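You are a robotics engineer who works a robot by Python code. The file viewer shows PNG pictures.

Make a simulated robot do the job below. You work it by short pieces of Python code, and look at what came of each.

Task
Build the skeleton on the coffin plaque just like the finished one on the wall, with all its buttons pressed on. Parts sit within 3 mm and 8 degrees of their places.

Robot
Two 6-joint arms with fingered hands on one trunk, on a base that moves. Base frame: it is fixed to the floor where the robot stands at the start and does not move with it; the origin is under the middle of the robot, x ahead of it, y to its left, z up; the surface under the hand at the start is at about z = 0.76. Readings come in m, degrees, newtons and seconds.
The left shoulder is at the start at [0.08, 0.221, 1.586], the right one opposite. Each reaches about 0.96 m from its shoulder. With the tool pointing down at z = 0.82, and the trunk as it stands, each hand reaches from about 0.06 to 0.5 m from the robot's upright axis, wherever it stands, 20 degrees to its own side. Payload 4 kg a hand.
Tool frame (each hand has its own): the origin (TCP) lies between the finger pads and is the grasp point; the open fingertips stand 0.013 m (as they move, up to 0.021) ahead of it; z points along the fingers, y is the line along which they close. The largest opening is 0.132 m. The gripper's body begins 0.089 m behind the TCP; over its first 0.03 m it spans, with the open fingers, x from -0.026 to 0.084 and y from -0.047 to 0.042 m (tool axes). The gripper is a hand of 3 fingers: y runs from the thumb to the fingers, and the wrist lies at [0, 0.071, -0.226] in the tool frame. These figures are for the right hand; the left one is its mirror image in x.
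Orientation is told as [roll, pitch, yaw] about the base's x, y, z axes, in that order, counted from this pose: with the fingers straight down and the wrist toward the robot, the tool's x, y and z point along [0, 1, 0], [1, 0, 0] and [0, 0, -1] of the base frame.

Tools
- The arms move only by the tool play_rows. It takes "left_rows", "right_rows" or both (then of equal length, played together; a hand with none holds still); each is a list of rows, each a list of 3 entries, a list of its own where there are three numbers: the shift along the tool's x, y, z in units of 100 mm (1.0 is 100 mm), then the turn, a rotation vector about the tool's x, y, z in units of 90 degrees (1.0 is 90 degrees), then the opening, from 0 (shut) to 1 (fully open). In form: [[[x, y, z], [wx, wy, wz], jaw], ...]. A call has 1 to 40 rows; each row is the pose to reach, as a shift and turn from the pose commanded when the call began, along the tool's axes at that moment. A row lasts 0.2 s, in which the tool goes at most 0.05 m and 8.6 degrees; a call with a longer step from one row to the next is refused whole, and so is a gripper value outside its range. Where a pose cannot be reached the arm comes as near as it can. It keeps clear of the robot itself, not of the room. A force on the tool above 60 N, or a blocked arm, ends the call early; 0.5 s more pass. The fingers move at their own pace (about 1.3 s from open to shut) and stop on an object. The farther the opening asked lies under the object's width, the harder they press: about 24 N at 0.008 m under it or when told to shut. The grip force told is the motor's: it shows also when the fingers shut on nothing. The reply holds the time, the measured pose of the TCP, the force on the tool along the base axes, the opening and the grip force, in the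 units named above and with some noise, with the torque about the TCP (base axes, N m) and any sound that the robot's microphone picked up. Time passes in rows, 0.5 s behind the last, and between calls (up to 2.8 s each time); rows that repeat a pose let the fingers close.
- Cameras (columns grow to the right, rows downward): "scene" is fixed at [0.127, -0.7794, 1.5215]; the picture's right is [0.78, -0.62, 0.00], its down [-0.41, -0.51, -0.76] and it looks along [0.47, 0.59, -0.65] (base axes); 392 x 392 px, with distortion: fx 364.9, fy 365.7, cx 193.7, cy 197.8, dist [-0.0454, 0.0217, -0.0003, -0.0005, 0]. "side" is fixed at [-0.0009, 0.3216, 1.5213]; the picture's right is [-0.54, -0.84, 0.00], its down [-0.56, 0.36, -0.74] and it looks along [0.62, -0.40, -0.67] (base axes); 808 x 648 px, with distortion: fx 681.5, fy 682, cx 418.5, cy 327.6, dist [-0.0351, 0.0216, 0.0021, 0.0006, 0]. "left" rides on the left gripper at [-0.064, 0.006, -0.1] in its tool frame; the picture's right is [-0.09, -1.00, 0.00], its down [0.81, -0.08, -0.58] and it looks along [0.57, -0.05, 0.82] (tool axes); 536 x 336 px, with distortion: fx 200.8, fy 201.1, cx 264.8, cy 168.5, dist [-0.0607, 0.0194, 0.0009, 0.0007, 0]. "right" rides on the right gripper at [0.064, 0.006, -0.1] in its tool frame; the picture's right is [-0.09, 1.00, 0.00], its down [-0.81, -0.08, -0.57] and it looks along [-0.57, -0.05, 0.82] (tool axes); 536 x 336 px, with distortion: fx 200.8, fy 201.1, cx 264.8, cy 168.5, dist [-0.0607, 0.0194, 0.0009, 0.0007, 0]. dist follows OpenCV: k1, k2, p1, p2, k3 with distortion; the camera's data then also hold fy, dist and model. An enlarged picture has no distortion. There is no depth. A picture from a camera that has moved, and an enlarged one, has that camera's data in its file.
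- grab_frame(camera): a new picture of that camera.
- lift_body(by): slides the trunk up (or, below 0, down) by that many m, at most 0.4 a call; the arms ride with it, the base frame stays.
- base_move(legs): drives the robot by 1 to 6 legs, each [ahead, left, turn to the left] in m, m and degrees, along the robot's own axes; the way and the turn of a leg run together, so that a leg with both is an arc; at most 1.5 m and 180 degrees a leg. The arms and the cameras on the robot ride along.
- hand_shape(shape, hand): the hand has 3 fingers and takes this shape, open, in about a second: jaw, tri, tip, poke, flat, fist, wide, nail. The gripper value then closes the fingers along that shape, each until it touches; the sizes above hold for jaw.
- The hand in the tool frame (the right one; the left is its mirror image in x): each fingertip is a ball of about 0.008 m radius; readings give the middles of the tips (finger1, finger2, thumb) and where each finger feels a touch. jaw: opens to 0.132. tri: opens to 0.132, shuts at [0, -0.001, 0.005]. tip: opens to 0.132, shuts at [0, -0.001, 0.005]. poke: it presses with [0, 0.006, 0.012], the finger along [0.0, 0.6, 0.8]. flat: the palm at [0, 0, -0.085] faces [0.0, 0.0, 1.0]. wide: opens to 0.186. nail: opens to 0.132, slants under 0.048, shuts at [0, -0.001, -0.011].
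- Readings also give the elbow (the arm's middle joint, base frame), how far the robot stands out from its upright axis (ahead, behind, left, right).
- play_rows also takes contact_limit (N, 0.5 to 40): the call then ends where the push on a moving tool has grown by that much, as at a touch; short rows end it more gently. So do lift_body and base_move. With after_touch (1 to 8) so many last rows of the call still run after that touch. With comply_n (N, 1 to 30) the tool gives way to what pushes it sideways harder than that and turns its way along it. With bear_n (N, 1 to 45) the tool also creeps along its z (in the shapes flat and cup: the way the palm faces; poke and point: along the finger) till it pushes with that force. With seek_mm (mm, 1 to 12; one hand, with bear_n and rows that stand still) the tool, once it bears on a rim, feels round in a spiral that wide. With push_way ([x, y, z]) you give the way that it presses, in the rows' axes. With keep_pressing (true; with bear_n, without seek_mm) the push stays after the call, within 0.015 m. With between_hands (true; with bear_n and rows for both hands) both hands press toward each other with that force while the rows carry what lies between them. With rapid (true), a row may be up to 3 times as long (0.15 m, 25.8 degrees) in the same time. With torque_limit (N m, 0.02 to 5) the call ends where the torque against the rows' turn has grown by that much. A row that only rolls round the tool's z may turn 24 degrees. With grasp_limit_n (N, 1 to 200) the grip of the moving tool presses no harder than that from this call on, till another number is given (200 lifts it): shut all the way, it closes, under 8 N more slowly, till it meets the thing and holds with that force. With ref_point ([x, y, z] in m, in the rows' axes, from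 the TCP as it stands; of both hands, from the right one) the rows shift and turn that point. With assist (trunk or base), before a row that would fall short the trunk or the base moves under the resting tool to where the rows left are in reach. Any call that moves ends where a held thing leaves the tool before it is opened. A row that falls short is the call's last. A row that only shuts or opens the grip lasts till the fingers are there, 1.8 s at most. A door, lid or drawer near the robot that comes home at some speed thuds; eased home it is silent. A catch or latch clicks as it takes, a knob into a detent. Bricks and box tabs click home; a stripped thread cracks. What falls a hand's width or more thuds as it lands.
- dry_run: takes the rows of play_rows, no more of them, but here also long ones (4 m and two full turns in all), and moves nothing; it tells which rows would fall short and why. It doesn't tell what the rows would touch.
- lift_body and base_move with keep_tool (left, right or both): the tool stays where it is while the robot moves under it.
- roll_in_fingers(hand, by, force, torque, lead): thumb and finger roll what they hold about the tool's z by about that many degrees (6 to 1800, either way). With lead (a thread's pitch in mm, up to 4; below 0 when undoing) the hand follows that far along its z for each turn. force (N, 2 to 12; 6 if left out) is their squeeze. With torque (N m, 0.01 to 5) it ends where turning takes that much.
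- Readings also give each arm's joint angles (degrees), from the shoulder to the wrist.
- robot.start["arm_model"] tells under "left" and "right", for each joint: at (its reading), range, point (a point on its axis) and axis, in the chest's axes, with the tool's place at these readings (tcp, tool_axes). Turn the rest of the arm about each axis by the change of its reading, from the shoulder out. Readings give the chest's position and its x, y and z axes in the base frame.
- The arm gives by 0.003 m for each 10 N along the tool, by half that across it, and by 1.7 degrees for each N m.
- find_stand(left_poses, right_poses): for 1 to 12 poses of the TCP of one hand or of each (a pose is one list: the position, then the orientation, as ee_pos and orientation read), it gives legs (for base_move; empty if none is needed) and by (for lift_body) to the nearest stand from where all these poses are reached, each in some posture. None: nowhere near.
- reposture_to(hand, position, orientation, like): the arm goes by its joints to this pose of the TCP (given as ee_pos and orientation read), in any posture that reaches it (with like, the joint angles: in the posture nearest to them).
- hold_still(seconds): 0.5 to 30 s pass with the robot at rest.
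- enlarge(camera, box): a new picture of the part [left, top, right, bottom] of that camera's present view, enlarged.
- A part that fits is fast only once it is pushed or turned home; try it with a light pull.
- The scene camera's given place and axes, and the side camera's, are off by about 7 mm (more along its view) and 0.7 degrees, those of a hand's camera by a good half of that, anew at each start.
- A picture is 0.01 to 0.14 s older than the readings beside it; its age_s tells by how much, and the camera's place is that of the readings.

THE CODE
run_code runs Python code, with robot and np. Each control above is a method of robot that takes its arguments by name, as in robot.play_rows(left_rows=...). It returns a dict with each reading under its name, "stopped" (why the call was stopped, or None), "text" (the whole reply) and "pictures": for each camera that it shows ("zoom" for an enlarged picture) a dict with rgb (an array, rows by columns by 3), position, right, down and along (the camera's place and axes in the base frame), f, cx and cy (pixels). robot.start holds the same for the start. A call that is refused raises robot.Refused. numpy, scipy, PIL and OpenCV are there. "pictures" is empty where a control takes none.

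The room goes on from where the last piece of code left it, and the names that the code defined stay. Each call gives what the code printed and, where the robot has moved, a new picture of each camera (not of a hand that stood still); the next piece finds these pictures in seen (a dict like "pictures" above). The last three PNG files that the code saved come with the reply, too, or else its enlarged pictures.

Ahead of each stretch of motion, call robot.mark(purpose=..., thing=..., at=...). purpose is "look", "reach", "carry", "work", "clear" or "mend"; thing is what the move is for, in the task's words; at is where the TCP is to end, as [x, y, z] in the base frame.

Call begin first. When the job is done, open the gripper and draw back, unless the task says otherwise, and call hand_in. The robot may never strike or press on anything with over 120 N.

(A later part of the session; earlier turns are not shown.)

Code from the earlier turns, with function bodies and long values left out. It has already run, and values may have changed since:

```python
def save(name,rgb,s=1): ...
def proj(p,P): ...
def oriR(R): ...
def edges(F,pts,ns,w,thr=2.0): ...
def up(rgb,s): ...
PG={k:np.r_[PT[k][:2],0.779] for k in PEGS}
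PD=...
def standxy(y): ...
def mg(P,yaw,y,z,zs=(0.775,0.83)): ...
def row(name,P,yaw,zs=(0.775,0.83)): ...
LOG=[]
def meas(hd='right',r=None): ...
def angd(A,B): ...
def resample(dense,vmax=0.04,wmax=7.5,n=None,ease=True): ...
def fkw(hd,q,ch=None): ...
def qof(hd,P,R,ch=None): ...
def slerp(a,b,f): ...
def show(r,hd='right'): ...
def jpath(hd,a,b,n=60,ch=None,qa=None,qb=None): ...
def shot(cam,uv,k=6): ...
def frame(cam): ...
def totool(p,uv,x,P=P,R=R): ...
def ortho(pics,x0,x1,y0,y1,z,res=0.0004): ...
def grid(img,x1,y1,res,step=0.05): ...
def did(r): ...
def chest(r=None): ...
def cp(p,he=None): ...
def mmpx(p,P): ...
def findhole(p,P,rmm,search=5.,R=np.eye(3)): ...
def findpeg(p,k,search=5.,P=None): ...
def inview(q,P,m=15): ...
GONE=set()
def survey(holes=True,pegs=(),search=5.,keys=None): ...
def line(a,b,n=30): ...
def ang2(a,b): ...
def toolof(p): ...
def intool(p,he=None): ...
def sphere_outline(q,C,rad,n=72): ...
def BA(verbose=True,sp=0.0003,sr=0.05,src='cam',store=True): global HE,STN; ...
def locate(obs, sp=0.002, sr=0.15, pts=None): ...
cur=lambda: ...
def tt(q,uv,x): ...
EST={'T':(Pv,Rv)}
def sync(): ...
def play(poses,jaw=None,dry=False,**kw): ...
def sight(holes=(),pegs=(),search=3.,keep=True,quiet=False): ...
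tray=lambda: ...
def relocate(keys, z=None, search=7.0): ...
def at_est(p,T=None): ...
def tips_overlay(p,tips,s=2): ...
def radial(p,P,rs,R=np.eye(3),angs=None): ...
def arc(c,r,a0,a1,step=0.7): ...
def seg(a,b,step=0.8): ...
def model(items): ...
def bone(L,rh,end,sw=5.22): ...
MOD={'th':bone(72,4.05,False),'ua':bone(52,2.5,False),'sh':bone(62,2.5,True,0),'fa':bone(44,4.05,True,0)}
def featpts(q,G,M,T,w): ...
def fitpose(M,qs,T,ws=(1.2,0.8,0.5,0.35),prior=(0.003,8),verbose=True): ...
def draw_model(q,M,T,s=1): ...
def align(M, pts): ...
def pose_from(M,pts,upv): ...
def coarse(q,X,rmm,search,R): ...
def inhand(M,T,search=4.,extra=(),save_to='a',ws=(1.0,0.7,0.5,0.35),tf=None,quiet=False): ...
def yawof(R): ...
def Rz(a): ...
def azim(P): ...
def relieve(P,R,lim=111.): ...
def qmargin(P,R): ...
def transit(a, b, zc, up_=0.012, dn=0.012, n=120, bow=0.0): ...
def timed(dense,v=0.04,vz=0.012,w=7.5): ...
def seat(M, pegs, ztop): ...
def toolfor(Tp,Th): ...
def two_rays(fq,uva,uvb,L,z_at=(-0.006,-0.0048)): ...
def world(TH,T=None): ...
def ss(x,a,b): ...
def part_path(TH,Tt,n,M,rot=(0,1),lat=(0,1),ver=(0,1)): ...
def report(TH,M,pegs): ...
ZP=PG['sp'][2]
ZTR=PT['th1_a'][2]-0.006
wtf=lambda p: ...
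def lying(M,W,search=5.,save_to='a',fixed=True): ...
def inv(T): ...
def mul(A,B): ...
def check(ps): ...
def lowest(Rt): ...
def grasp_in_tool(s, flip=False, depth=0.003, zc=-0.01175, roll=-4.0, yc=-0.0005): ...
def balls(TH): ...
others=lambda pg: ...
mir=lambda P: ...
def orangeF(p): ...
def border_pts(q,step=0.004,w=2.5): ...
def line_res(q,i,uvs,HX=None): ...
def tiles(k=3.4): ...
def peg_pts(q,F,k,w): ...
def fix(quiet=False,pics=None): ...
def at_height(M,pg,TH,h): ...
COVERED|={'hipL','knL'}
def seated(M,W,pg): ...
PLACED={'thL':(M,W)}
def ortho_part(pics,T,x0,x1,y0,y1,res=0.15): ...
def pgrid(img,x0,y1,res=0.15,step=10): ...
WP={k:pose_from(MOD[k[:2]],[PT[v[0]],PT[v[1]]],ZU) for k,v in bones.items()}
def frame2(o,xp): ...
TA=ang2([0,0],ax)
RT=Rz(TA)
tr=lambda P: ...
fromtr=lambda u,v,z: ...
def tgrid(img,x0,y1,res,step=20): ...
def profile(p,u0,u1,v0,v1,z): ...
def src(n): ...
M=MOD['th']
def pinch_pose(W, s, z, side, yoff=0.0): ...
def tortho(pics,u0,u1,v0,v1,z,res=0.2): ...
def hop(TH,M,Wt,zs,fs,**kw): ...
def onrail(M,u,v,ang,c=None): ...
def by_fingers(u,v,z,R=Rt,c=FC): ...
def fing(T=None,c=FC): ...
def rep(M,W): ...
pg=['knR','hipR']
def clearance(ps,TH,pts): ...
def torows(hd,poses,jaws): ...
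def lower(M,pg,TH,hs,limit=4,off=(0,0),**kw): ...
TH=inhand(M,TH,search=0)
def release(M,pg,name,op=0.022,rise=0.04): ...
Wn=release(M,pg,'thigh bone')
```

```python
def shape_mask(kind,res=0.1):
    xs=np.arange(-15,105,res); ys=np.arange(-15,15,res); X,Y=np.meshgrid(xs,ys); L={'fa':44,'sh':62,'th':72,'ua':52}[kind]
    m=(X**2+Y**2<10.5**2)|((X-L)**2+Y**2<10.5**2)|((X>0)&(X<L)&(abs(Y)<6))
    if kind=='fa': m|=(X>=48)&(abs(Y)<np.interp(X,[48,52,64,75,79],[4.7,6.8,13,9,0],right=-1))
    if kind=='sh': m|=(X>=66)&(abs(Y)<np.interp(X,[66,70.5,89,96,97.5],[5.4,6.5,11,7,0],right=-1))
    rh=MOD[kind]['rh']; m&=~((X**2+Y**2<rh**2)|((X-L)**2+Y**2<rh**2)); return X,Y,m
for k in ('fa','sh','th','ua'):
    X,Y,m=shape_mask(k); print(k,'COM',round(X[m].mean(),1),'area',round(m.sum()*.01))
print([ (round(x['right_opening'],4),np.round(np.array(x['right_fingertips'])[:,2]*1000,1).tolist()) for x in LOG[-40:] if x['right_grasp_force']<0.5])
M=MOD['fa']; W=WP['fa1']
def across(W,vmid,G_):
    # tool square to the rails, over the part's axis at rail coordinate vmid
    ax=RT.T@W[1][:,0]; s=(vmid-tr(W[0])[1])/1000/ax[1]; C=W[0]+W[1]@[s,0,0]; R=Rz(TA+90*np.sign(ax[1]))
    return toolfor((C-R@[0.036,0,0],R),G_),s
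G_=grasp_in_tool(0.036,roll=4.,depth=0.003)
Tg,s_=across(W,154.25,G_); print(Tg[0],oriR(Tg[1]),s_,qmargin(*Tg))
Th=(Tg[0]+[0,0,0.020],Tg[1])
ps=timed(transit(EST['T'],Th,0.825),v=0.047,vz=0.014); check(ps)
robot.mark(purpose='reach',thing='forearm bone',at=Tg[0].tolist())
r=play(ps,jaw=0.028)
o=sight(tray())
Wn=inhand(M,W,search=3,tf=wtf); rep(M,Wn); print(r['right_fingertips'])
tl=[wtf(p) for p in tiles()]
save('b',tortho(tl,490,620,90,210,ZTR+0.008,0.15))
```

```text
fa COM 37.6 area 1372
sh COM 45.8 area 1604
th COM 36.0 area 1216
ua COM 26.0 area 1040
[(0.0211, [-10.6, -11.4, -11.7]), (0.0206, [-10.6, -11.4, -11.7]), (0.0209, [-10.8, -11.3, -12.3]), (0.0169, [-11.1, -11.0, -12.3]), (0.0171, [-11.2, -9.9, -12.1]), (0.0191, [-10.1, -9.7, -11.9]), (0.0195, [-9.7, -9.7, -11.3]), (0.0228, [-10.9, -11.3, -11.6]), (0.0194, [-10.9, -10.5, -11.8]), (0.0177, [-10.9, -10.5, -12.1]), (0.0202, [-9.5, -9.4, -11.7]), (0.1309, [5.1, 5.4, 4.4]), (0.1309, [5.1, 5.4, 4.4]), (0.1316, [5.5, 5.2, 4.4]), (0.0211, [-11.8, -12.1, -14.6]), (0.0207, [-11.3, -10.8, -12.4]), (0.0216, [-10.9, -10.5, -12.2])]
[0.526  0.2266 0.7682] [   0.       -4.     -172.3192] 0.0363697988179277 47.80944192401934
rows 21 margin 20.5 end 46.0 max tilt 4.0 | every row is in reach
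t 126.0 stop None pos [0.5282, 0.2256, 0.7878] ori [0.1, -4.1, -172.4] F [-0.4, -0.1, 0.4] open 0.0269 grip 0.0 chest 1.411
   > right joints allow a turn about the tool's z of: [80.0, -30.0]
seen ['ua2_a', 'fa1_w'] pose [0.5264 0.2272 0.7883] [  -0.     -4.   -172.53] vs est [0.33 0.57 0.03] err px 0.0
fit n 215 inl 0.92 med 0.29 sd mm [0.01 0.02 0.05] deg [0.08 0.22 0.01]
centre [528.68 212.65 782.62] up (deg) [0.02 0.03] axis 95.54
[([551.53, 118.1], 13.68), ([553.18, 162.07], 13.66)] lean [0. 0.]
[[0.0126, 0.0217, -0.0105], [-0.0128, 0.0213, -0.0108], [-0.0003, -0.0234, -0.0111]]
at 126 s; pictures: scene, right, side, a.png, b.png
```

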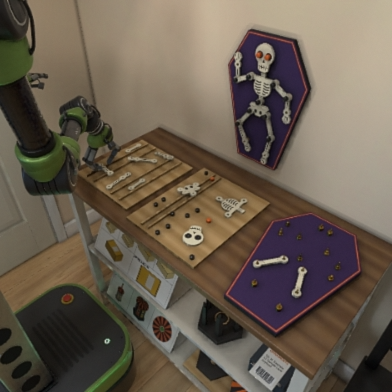

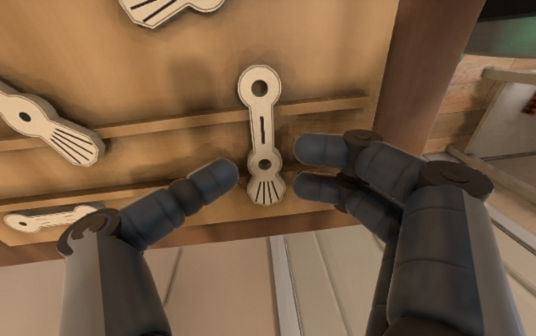

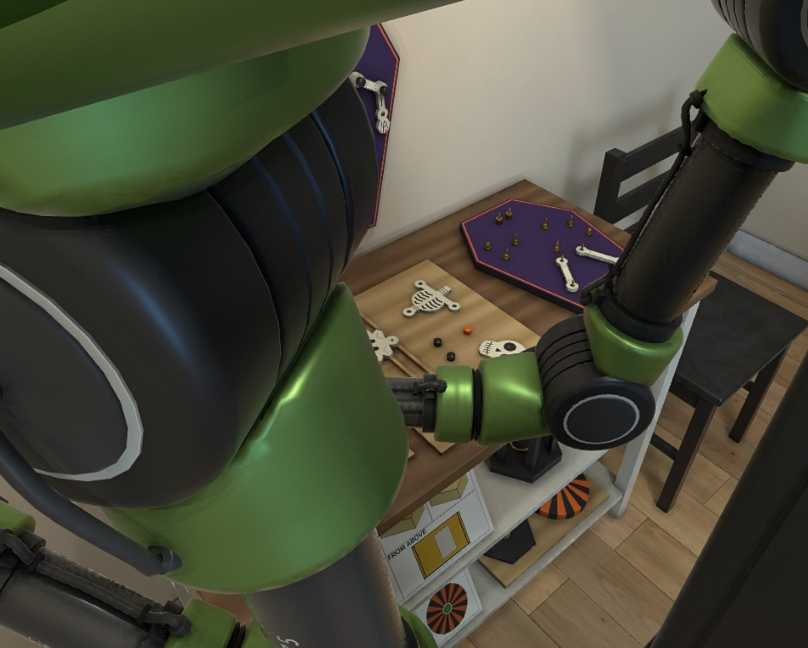

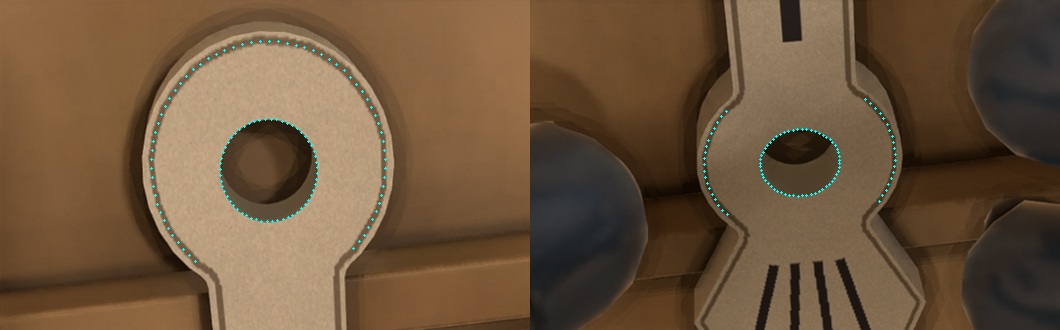

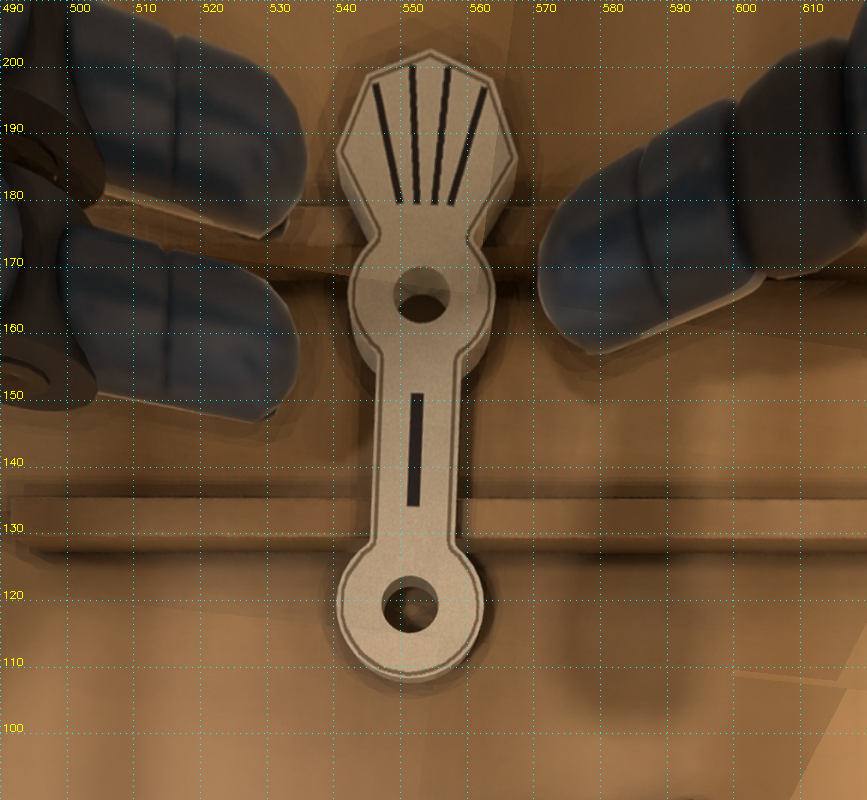

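```python
def refix(M,W,search=0,**kw):
    # tool place from a part that has not moved
    TH=inhand(M,mul(inv(EST['T']),W),search=search,**kw); c=M['holes'].mean(0); Wn=world(TH); d=(W[0]+W[1]@c)-(Wn[0]+Wn[1]@c)
    EST['T']=(EST['T'][0]+d,EST['T'][1]); print('refix',np.round(d*1000,2),'tcp',np.round(tr(EST['T'][0]),2),round((EST['T'][0][2]-ZTR)*1000,2)); return TH
TH=refix(M,W,quiet=True,save_to=None)
a=EST['T']
ps=[(np.r_[Tg[0][:2],z],Tg[1]) for z in (a[0][2]-0.005,a[0][2]-0.011,Tg[0][2]+0.005,Tg[0][2]+0.002,Tg[0][2])]
r=play(ps,contact_limit=2.)
TH=refix(M,W); balls(TH)
print(np.round([np.r_[tr(EST['T'][0]+EST['T'][1]@np.array(c_)),(EST['T'][0]+EST['T'][1]@np.array(c_))[2]*1000-ZTR*1000] for c_ in r['right_fingertips']],1))
```

```text
refix [ 0.05 -0.19  0.29] tcp [552.02 154.58] 19.59
t 128.0 stop stopped in row 5 (right hand): the force on the tool changed by as much as was asked; the commanded pose now lies on the row's line, as far along as the tool got pos [0.5268, 0.2265, 0.7701] ori [0.0, -4.2, -172.0] F [0.6, 0.0, 0.1] open 0.027 grip 0.1 chest 1.411
   > right joints allow a turn about the tool's z of: [100.0, -30.0]
   > stopped in row 5 (right hand): the force on the tool changed by as much as was asked; the commanded pose now lies on the row's line, as far along as the tool got
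fit n 215 inl 0.89 med 0.37 sd mm [0.02 0.01 0.04] deg [0.17 0.07 0.01]
centre [ 15.08  -0.82 -13.62] up (deg) [-0.06  3.99] axis -177.56
refix [-0.18 -0.73 -1.45] tcp [550.48 154.96] 0.44
balls in part [[23.5, 22.8, -1.5], [48.9, 23.4, -1.2], [37.1, -21.2, -3.6]]
[[529.7 142.2  12.5]
 [530.  167.6  12.8]
 [574.1 154.2  10.2]]
at 128 s; pictures: scene, right, side, a.png
```

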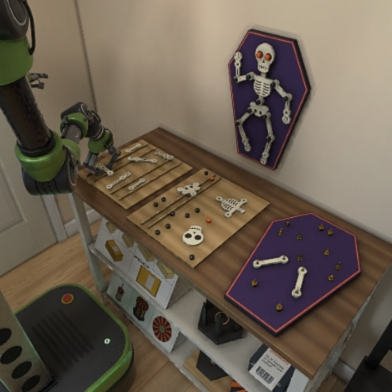

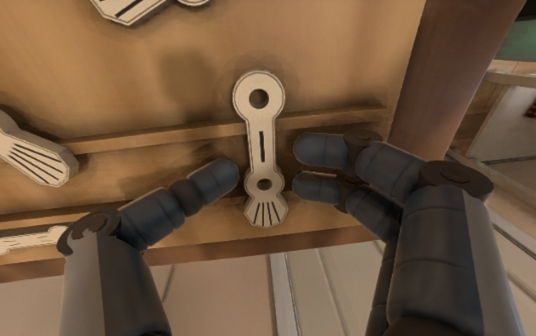

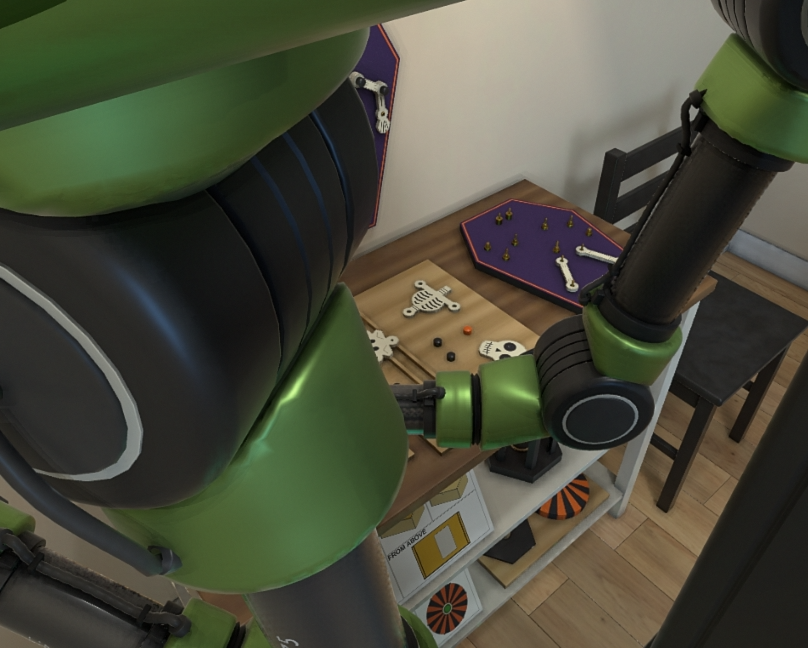

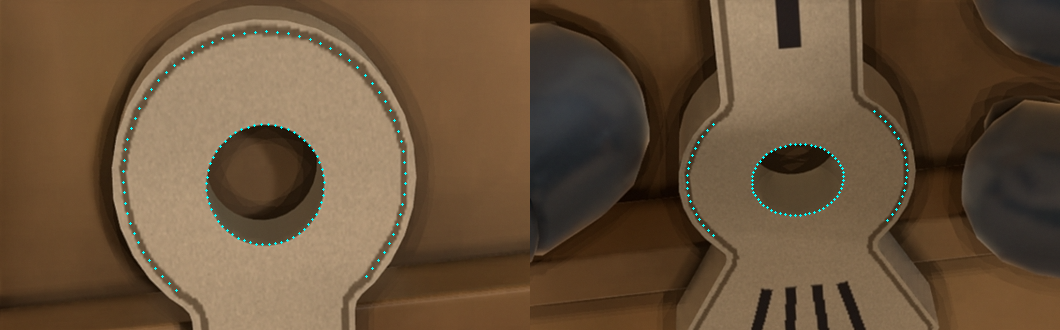

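```python
a=EST['T']; b=(a[0]+RT@[0.0003,-0.0010,0]+[0,0,-0.0012],a[1])
r=play([b,b],jaw=[0.024,0.0],grasp_limit_n=6)
TH=inhand(M,TH,search=6); balls(TH); rep(M,world(TH))
save('r',frame('right')['rgb'],2)
```

```text
t 129.4 stop None pos [0.5274, 0.2249, 0.7674] ori [0.0, -4.2, -172.0] F [-0.2, 0.5, 0.7] open 0.0128 grip 4.7 chest 1.411
   > right_touch: [[0.0153, 0.0078, -0.0098], [-0.0111, 0.0097, -0.0115], [-0.0041, -0.0085, -0.0126]]
   > right joints allow a turn about the tool's z of: [100.0, -30.0]
fit n 209 inl 0.87 med 0.35 sd mm [0.02 0.01 0.04] deg [0.17 0.06 0.01]
centre [ 12.17  -1.6  -15.34] up (deg) [0.01 4.33] axis 176.87
balls in part [[22.6, 14.0, -2.9], [46.5, 16.8, -4.7], [33.7, -14.1, -5.5]]
[([554.89, 119.85], 14.42), ([552.24, 163.77], 14.42)] lean [-0.1 -0. ]
at 129 s; pictures: scene, right, side, a.png, r.png
```

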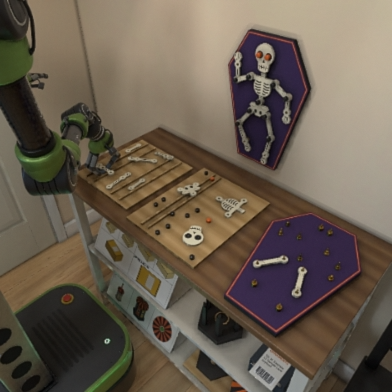

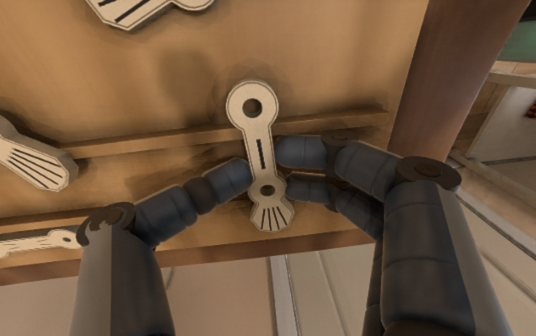

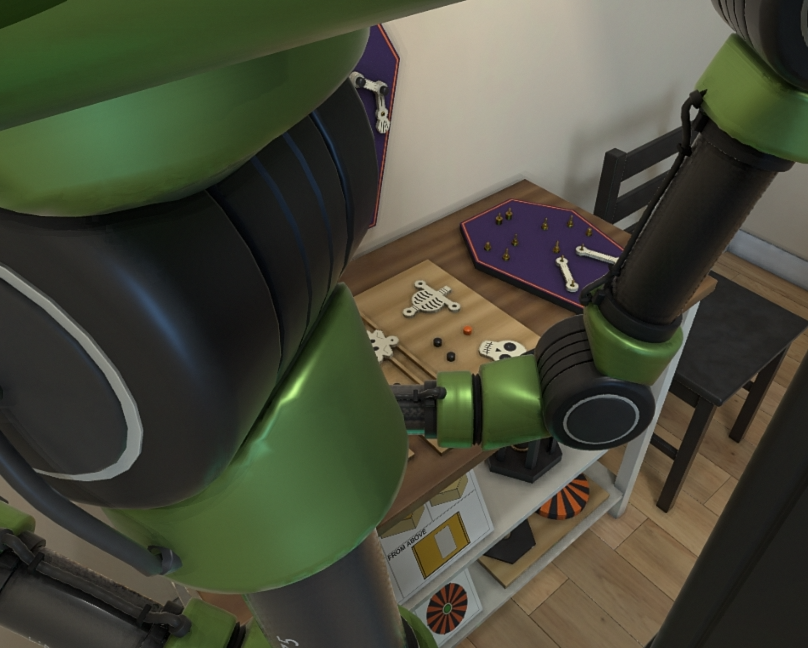

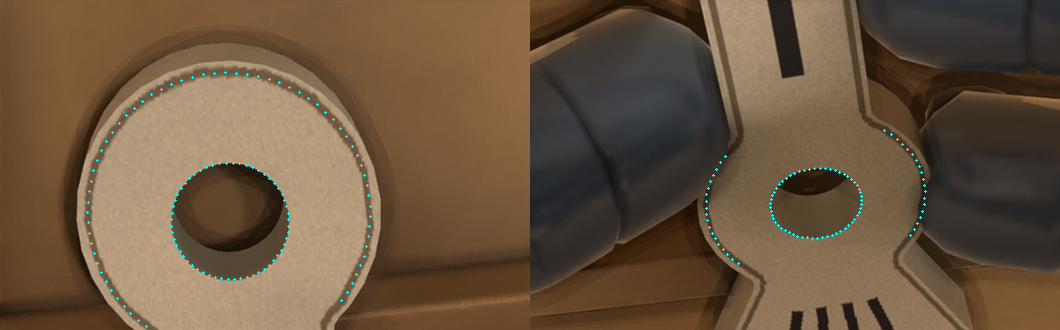

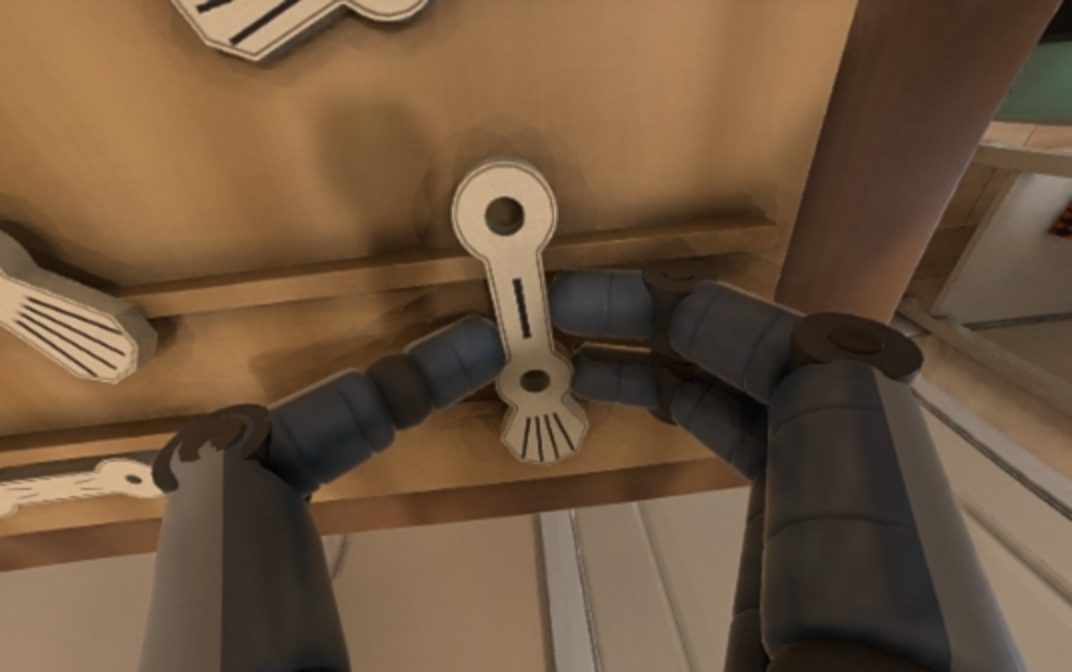

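```python
pg=['elL','wrL']; GONE.add('fa1')
Tq=at_height(M,pg,TH,28.5); print(Tq[0],oriR(Tq[1]))
ps=timed(transit(EST['T'],Tq,0.825),v=0.045,vz=0.014,w=7.8); check(ps)
robot.mark(purpose='carry',thing='forearm bone',at=at_height(M,pg,TH,8)[0].tolist())
r=play(ps)
fix(); TH=inhand(M,TH,search=5); balls(TH); e=report(TH,M,pg)
```

```text
[ 0.7956 -0.3574  0.7973] [ 0.008  -4.3293 99.5013]
rows 22 margin 30.5 end 30.5 max tilt 4.3 | every row is in reach
t 135.1 stop None pos [0.8002, -0.3597, 0.7983] ori [0.0, -4.4, 99.4] F [0.1, -0.3, 0.4] open 0.012 grip 5.4 chest 1.4098
   > right_touch: [[0.0115, 0.0051, -0.0123], [-0.0107, 0.0099, -0.0109], [-0.0021, -0.0073, -0.0115]]
   > right joints allow a turn about the tool's z of: [30.0, -50.0]
fix: lines [0, 3, 4, 5] pegs ['elL', 'shL', 'shR', 'sp'] med 0.31 sd [0.06 0.06 0.05] pose [ 0.7966 -0.3588  0.7979] [-0.03 -4.36 99.42] vs est [ 0.93 -1.43  0.62]
fit n 205 inl 0.87 med 0.33 sd mm [0.02 0.01 0.04] deg [0.18 0.06 0.01]
centre [ 11.71  -1.54 -15.23] up (deg) [0.18 5.04] axis 176.88
balls in part [[22.2, 14.0, -2.6], [46.0, 16.8, -4.4], [33.1, -12.9, -3.3]]
underside holes vs pegs [[1.39, -1.31, 28.91], [1.39, -1.4, 29.08]] tilt [-0.32  0.65]
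at 135 s; pictures: scene, right, side, a.png
```

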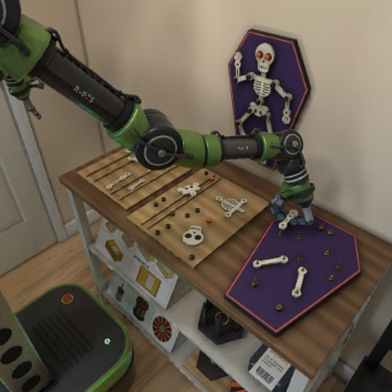

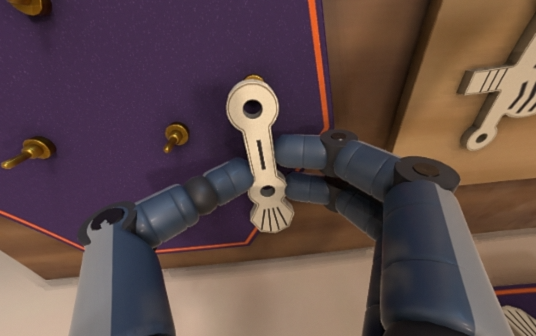

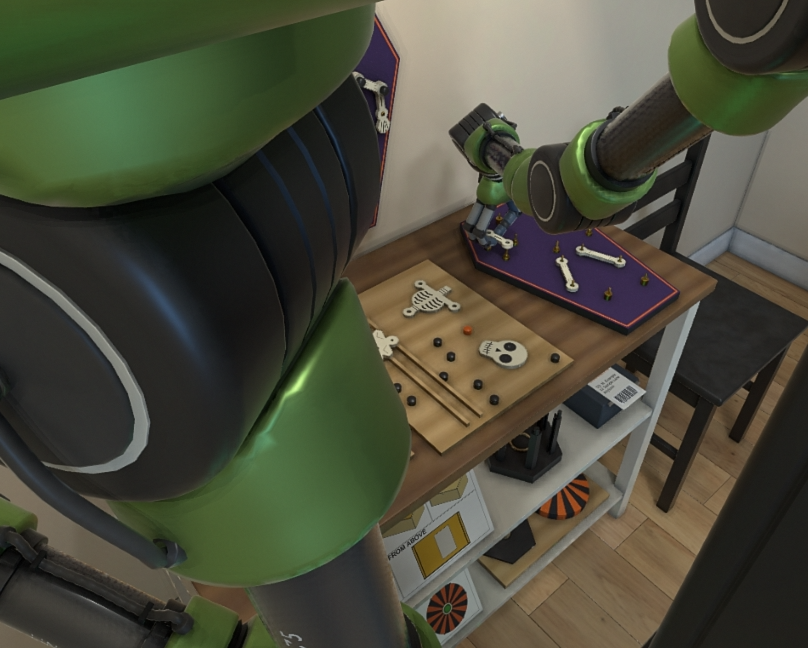

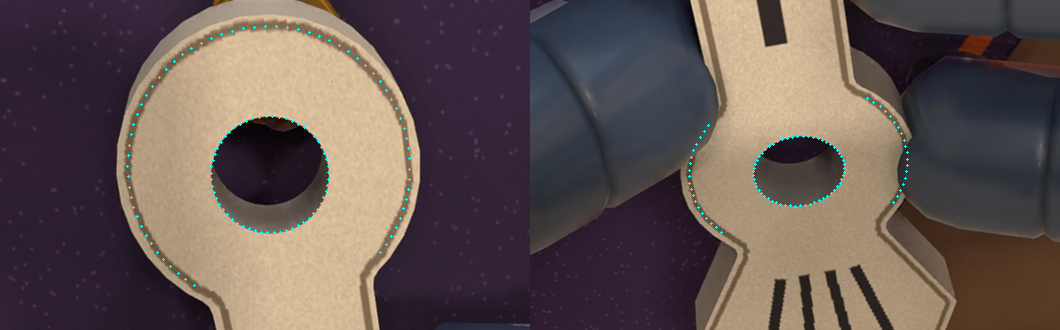

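```python
r=lower(M,pg,TH,[27,24.5,21,18,15.5])
fix(); TH=inhand(M,TH,search=0); e=report(TH,M,pg)
```

```text
t 136.5 stop None pos [0.7946, -0.3596, 0.7834] ori [0.2, -5.3, 99.4] F [-0.1, -0.1, -0.4] open 0.012 grip 5.7 chest 1.4098
   > right_touch: [[0.0112, 0.0056, -0.0122], [-0.0111, 0.0103, -0.0116], [-0.003, -0.0092, -0.0117]]
   > right joints allow a turn about the tool's z of: [20.0, -50.0]
fix: lines [0, 3, 4] pegs ['eyeL', 'shL', 'shR'] med 0.26 sd [0.06 0.05 0.05] pose [ 0.7929 -0.3577  0.7829] [ 0.12 -5.13 99.38] vs est [-2.16 -0.41 -1.45]
fit n 201 inl 0.88 med 0.35 sd mm [0.02 0.01 0.04] deg [0.16 0.06 0.01]
centre [ 11.51  -1.65 -15.75] up (deg) [-1.04  3.72] axis 177.32
underside holes vs pegs [[-2.13, -0.21, 14.92], [-2.08, -0.58, 14.13]] tilt [ 1.37 -1.19]
at 137 s; pictures: scene, right, side, a.png
```

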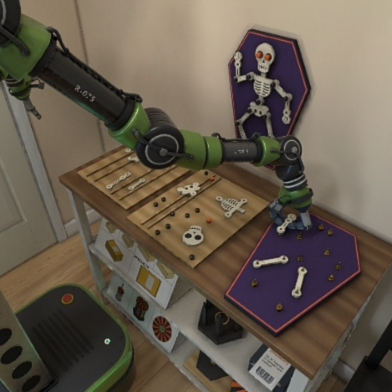

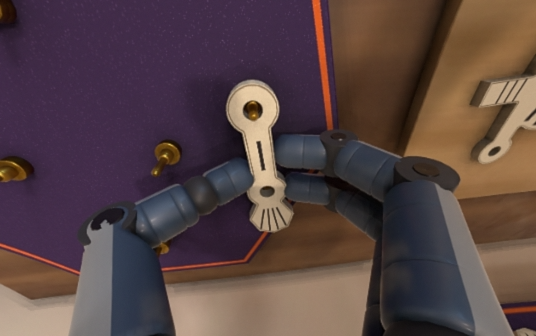

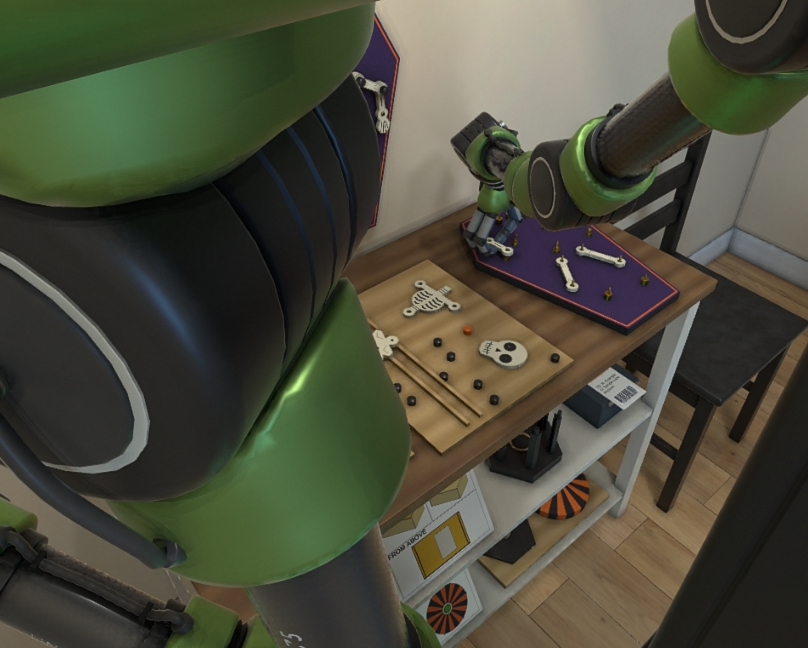

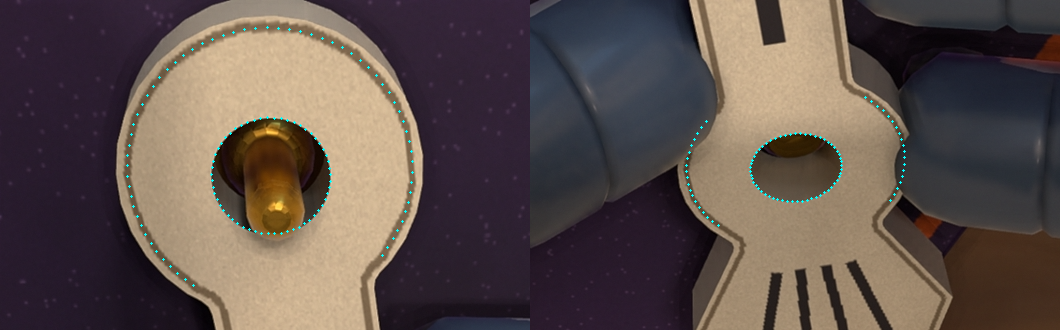

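```python
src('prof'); print(PD)
q=cp(frame('side')); p=shot('side',proj(q,PG['wrR']+[0,0,.01])[0],6); q=cp(frame('scene')); p2=shot('scene',proj(q,PG['wrR']+[0,0,.01])[0],6)
save('a',p['rgb']); save('b',p2['rgb'],2)
print([ (x['t'],x['right_ee_pos'],x['chest position']) for x in LOG[-3:]])
```

```text
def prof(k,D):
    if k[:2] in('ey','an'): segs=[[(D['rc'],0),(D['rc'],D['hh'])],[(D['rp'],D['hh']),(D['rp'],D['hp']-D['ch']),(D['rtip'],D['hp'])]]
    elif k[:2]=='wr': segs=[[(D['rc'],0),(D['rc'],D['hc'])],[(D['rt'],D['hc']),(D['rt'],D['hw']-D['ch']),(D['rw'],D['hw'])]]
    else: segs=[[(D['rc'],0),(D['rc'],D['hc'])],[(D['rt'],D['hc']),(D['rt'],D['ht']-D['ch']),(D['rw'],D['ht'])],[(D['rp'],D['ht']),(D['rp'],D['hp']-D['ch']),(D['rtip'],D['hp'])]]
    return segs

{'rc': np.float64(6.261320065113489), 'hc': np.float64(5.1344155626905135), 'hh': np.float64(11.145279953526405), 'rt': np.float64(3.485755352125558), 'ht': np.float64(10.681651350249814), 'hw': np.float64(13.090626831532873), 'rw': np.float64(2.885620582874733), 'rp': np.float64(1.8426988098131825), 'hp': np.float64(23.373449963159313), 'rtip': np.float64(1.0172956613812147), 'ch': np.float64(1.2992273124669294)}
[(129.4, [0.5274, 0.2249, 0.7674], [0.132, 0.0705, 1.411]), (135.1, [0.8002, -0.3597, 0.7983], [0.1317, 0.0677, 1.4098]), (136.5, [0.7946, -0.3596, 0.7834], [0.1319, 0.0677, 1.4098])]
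at 137 s; pictures: a.png, b.png
```

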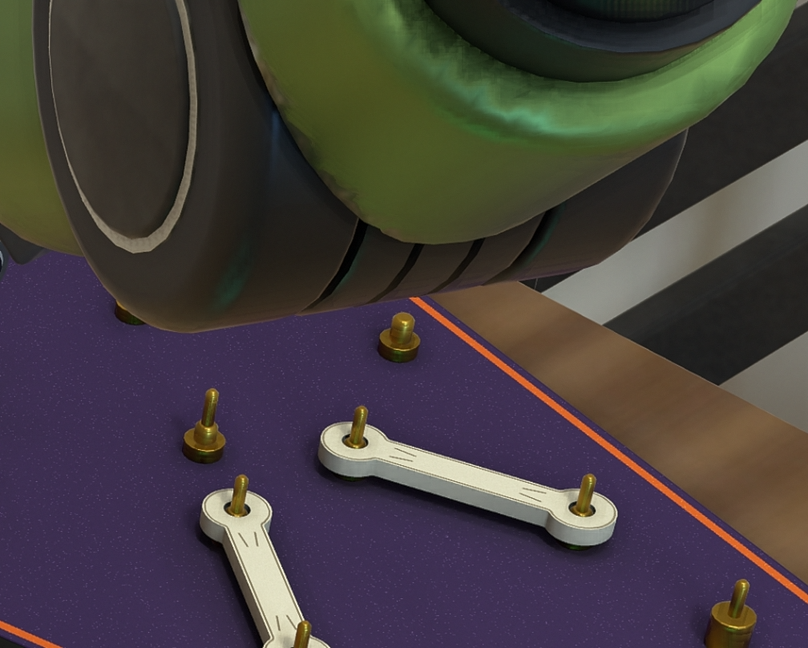

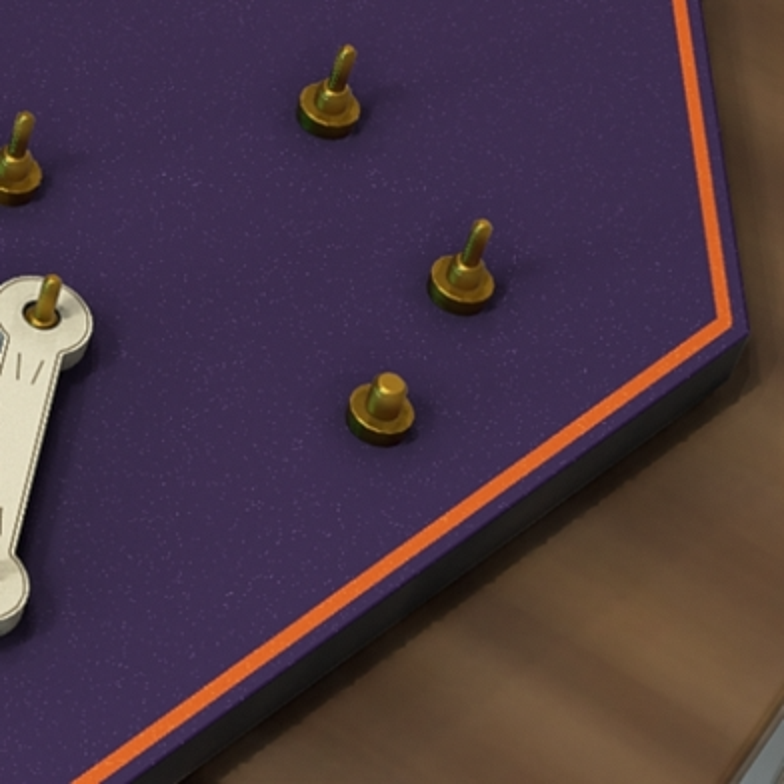

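```python
r=lower(M,pg,TH,[14.6,14.3],limit=3)
fix(); TH=inhand(M,TH,search=0,save_to=None); e=report(TH,M,pg)
if np.linalg.norm(e[:,:2],axis=1).max()<1.5:
    r=lower(M,pg,TH,[13.6,12,10.3,8.8,7.8],limit=2.5)
    fix(); TH=inhand(M,TH,search=0); e=report(TH,M,pg)
```

```text
t 137.3 stop None pos [0.7975, -0.3585, 0.7826] ori [-1.2, -3.8, 100.0] F [0.3, 0.3, 0.6] open 0.012 grip 6.1 chest 1.4098
   > right_touch: [[0.0106, 0.0054, -0.0121], [-0.0113, 0.0104, -0.0106], [-0.0023, -0.0093, -0.013]]
   > right joints allow a turn about the tool's z of: [20.0, -50.0]
fix: lines [0, 3, 4, 5] pegs ['eyeL', 'shL', 'shR'] med 0.26 sd [0.06 0.05 0.05] pose [ 0.7952 -0.3575  0.7833] [ -1.12  -3.74 100.05] vs est [-0.03 -0.05  0.4 ]
fit n 198 inl 0.9 med 0.34 sd mm [0.02 0.01 0.04] deg [0.17 0.06 0.01]
centre [ 11.57  -1.66 -15.66] up (deg) [-0.63  3.81] axis 177.31
underside holes vs pegs [[-0.03, -0.12, 14.38], [-0.06, -0.07, 14.79]] tilt [-0.49 -0.01]
t 138.7 stop None pos [0.7974, -0.3589, 0.777] ori [-0.3, -3.8, 100.0] F [-1.0, 0.4, -0.1] open 0.012 grip 6.0 chest 1.4098
   > right_touch: [[0.0113, 0.0055, -0.011], [-0.0115, 0.0098, -0.0107], [-0.0027, -0.0087, -0.0115]]
   > right joints allow a turn about the tool's z of: [20.0, -50.0]
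fix: lines [0, 3, 4] pegs ['eyeL', 'shL', 'shR'] med 0.24 sd [0.05 0.05 0.04] pose [ 0.7954 -0.3576  0.7774] [ -0.35  -3.76 100.01] vs est [ 0.19 -0.18  1.  ]
fit n 200 inl 0.86 med 0.32 sd mm [0.02 0.01 0.04] deg [0.16 0.06 0.01]
centre [ 11.56  -1.67 -15.6 ] up (deg) [-0.47  3.83] axis 177.3
underside holes vs pegs [[0.29, -0.21, 8.81], [0.25, -0.16, 8.76]] tilt [0.11 0.1 ]
at 139 s; pictures: scene, right, side, a.png
```

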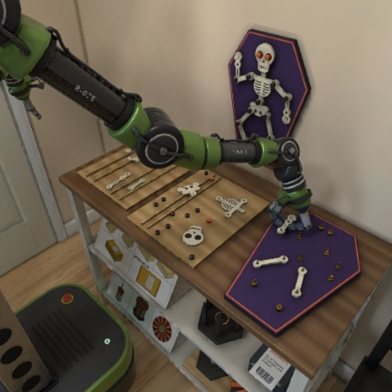

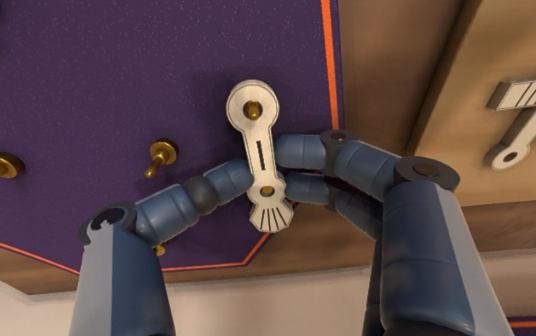

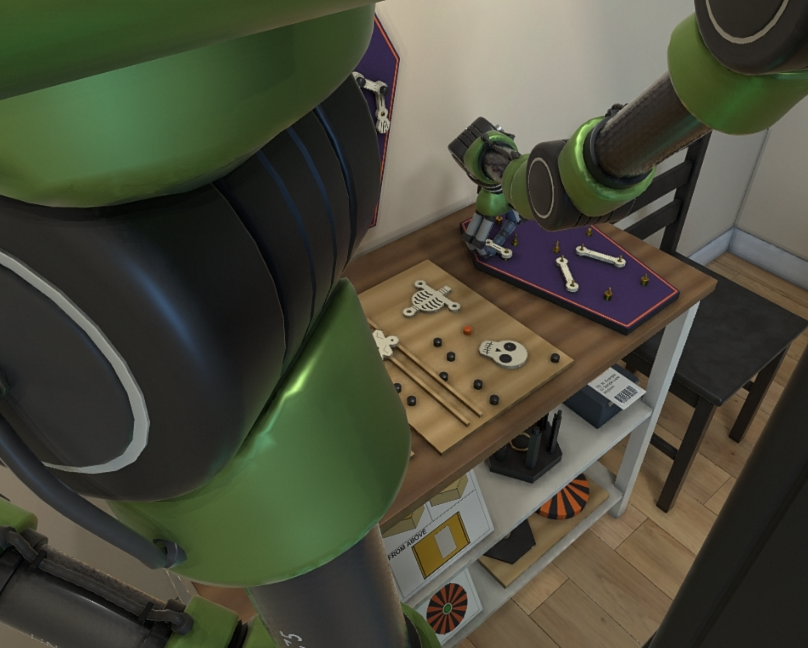

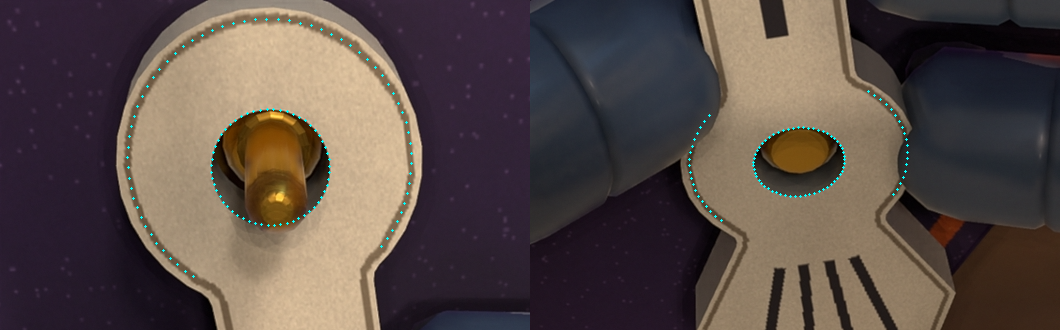

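```python
Wn=release(M,pg,'forearm bone',op=0.029); PLACED['faL']=(M,Wn)
save('r',frame('right')['rgb'],2)
TL2=[wtf(p) for p in tiles()]
```

```text
t 141.2 stop None pos [0.7989, -0.3574, 0.8177] ori [-0.4, -3.7, 100.0] F [0.3, 0.8, 0.1] open 0.0298 grip 0.0 chest 1.4098
   > right joints allow a turn about the tool's z of: [40.0, -50.0]
fix: lines [0, 3, 4, 5] pegs ['shL', 'shR', 'sp'] med 0.21 sd [0.09 0.07 0.05] pose [ 0.7962 -0.3569  0.8165] [ -0.44  -3.75 100.02] vs est [ 0.78  0.75 -0.87]
fit n 208 inl 0.89 med 0.29 sd mm [0.02 0.01 0.07] deg [0.29 0.14 0.02]
centre [ 784.15 -361.91  789.01] up (deg) [-0.05 -0.36] axis 13.12
SEATED? underside holes vs pegs [[0.13, 0.05, 4.97], [0.03, 0.41, 5.12]] tilt [-0.05 -0.36]
at 141 s; pictures: scene, right, side, a.png, r.png
```

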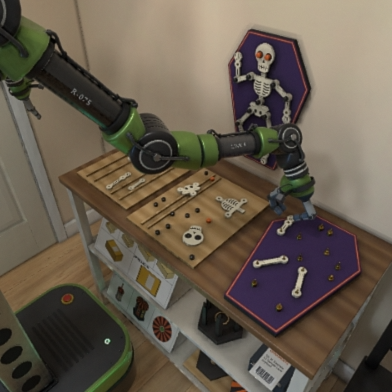

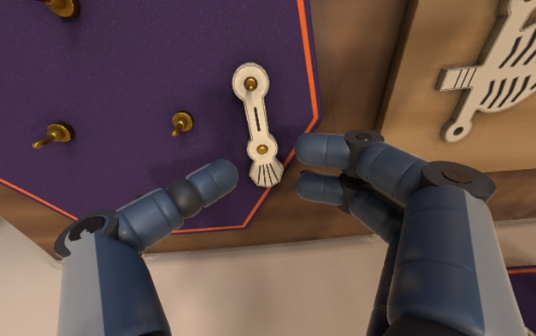

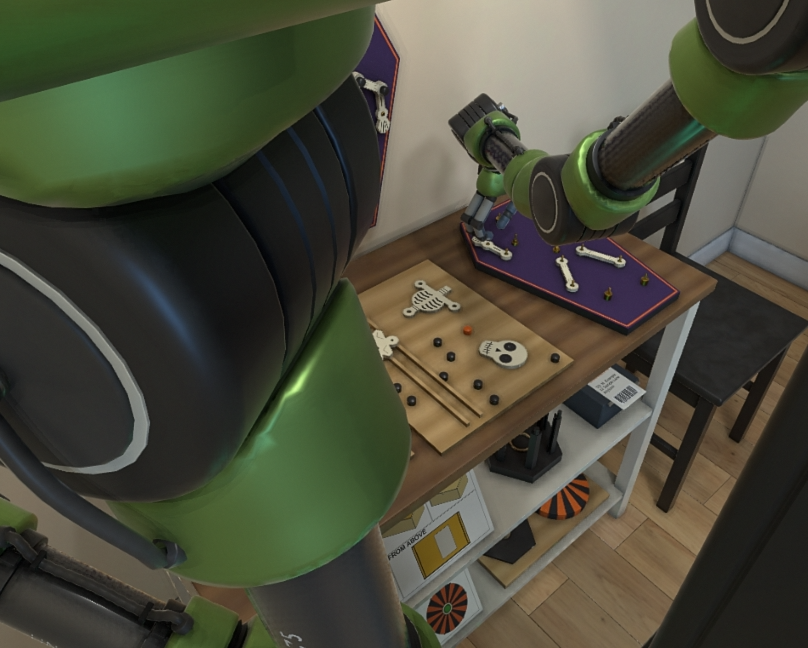

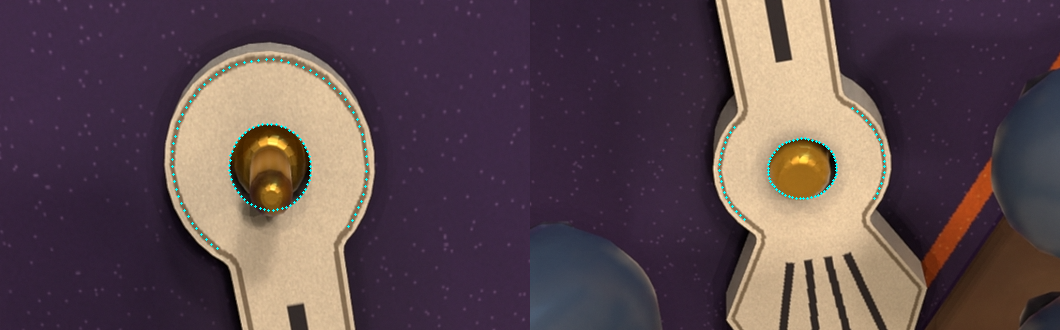

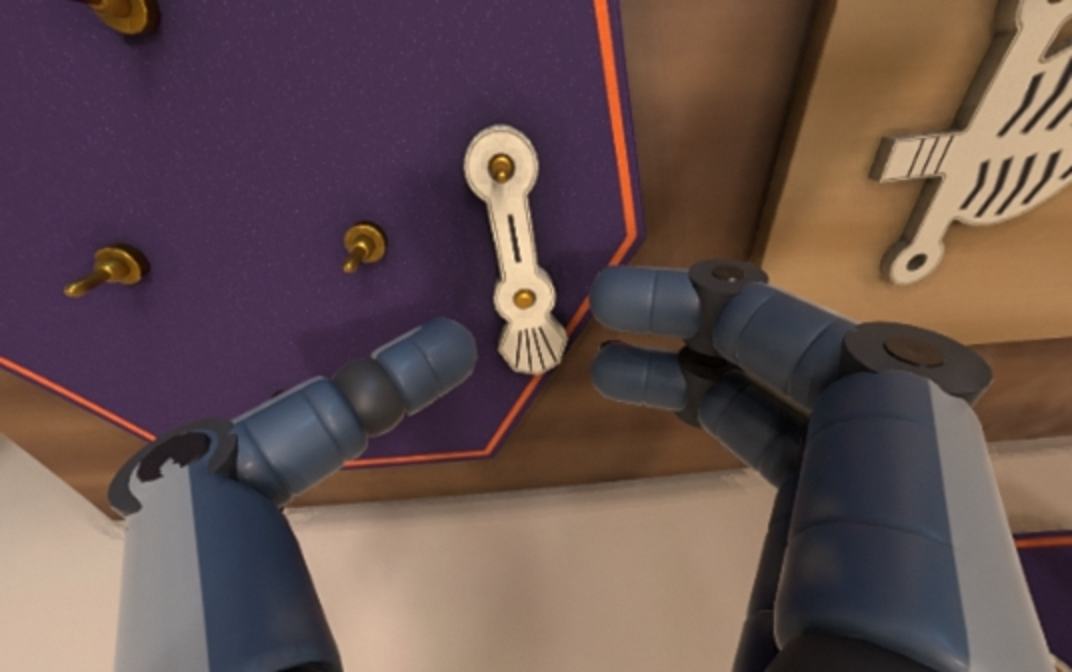

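```python
cands={'fa2':(fromtr(754,58,0),-167.5),'fa2b':(fromtr(750,14,0),-172),'faR':(np.array([0.740,-0.551,0]),102.6),
 'ribdrag0':(np.array([0.74,-0.18,0]),120),'ribpick':(np.array([0.81,-0.22,0]),150),'ribplace':(np.array([0.773,-0.455,0]),188),
 'sh2':(fromtr(553,73,0),-76),'sh2b':(fromtr(553,36,0),-82),'shL':(np.array([0.59,-0.434,0]),127.5),'shL-':(np.array([0.59,-0.434,0]),-52.5),
 'sh1':(fromtr(683,101,0),-132),'sh1+':(fromtr(683,101,0),48),'shR':(np.array([0.59,-0.527,0]),-90),'shR+':(np.array([0.59,-0.527,0]),90),
 'uaL':(np.array([0.777,-0.389,0]),-147),'uaL+':(np.array([0.777,-0.389,0]),33),'uaR':(np.array([0.792,-0.518,0]),157),
 'ua1':(fromtr(480,10,0),-82),'ua1+':(fromtr(480,10,0),98),'ua2':(fromtr(714,200,0),-82),'ua2+':(fromtr(714,200,0),98)}
st=[(0.068,1.48),(0.068,1.41),(0.068,1.36),(0.068,1.31),(-0.03,1.46),(-0.03,1.41),(-0.03,1.36),(-0.1,1.46),(-0.1,1.41),(-0.1,1.36),(-0.2,1.41),(-0.2,1.36)]
print(' '*9,*['%5.2f'%s_[0] for s_ in st]); print(' '*9,*['%5.2f'%s_[1] for s_ in st])
for k,(P_,y_) in cands.items(): print('%-9s'%k,*['%5.0f'%mg(P_,y_,*s_,zs=(0.77,0.82)) for s_ in st])
```

```text
0.07  0.07  0.07  0.07 -0.03 -0.03 -0.03 -0.10 -0.10 -0.10 -0.20 -0.20
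           1.48  1.41  1.36  1.31  1.46  1.41  1.36  1.46  1.41  1.36  1.41  1.36
fa2          11    18    15    13   -15    18    27   -48   -19    10   -76   -52
fa2b         23    18    15    13     6    31    27   -26     6    33   -51   -25
faR         -50    -8    21    38    13    44    43    40    43    37    35    28
ribdrag0     46    39    32    26    38    31    25    34    27    21    22    16
ribpick      13    23    20    17    36    35    31    35    43    38    47    40
ribplace    -29    16    40    36    33    33    29    28    24    21    10     9
sh2          41    32    25    18    47    40    33    49    46    39    23    41
sh2b         42    32    26    17    47    40    34    49    45    39    40    35
shL          13    10     8     6    26    23    20    39    35    29    34    26
shL-          0   -14   -22   -30    -9   -17   -25    -9   -17   -24   -12   -19
sh1           9     7     5     4    -4    -5    -5   -18    -3    -4   -48   -22
sh1+        -61   -19   -12   -21   -94   -66   -41  -132  -106   -82  -168  -146
shR         -36     1    -8   -15     3    -5   -12     2    -5   -12    -1    -7
shR+         42    45    40    29    46    39    32    41    34    27    24    18
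uaL         -23    22    38    31    34    45    38    47    45    40    32    29
uaL+        -82   -41   -15     1   -39    -9    -2   -23     0    -8    -5   -14
uaR         -56   -14     8     7    -0    -2    -2    -5    -6    -6     7     6
ua1          42    33    26    18    48    41    34    44    39    35    32    29
ua1+          2    -8   -15   -21    -4   -11   -18    -2   -10   -18    -3   -12
ua2         -39     6    33    36   -71   -42   -16  -108   -81   -57  -144  -121
ua2+       -105   -65   -40   -17  -150  -124  -101  -195  -171  -149  -242  -222
at 141 s; pictures: none, as the robot has not moved
```

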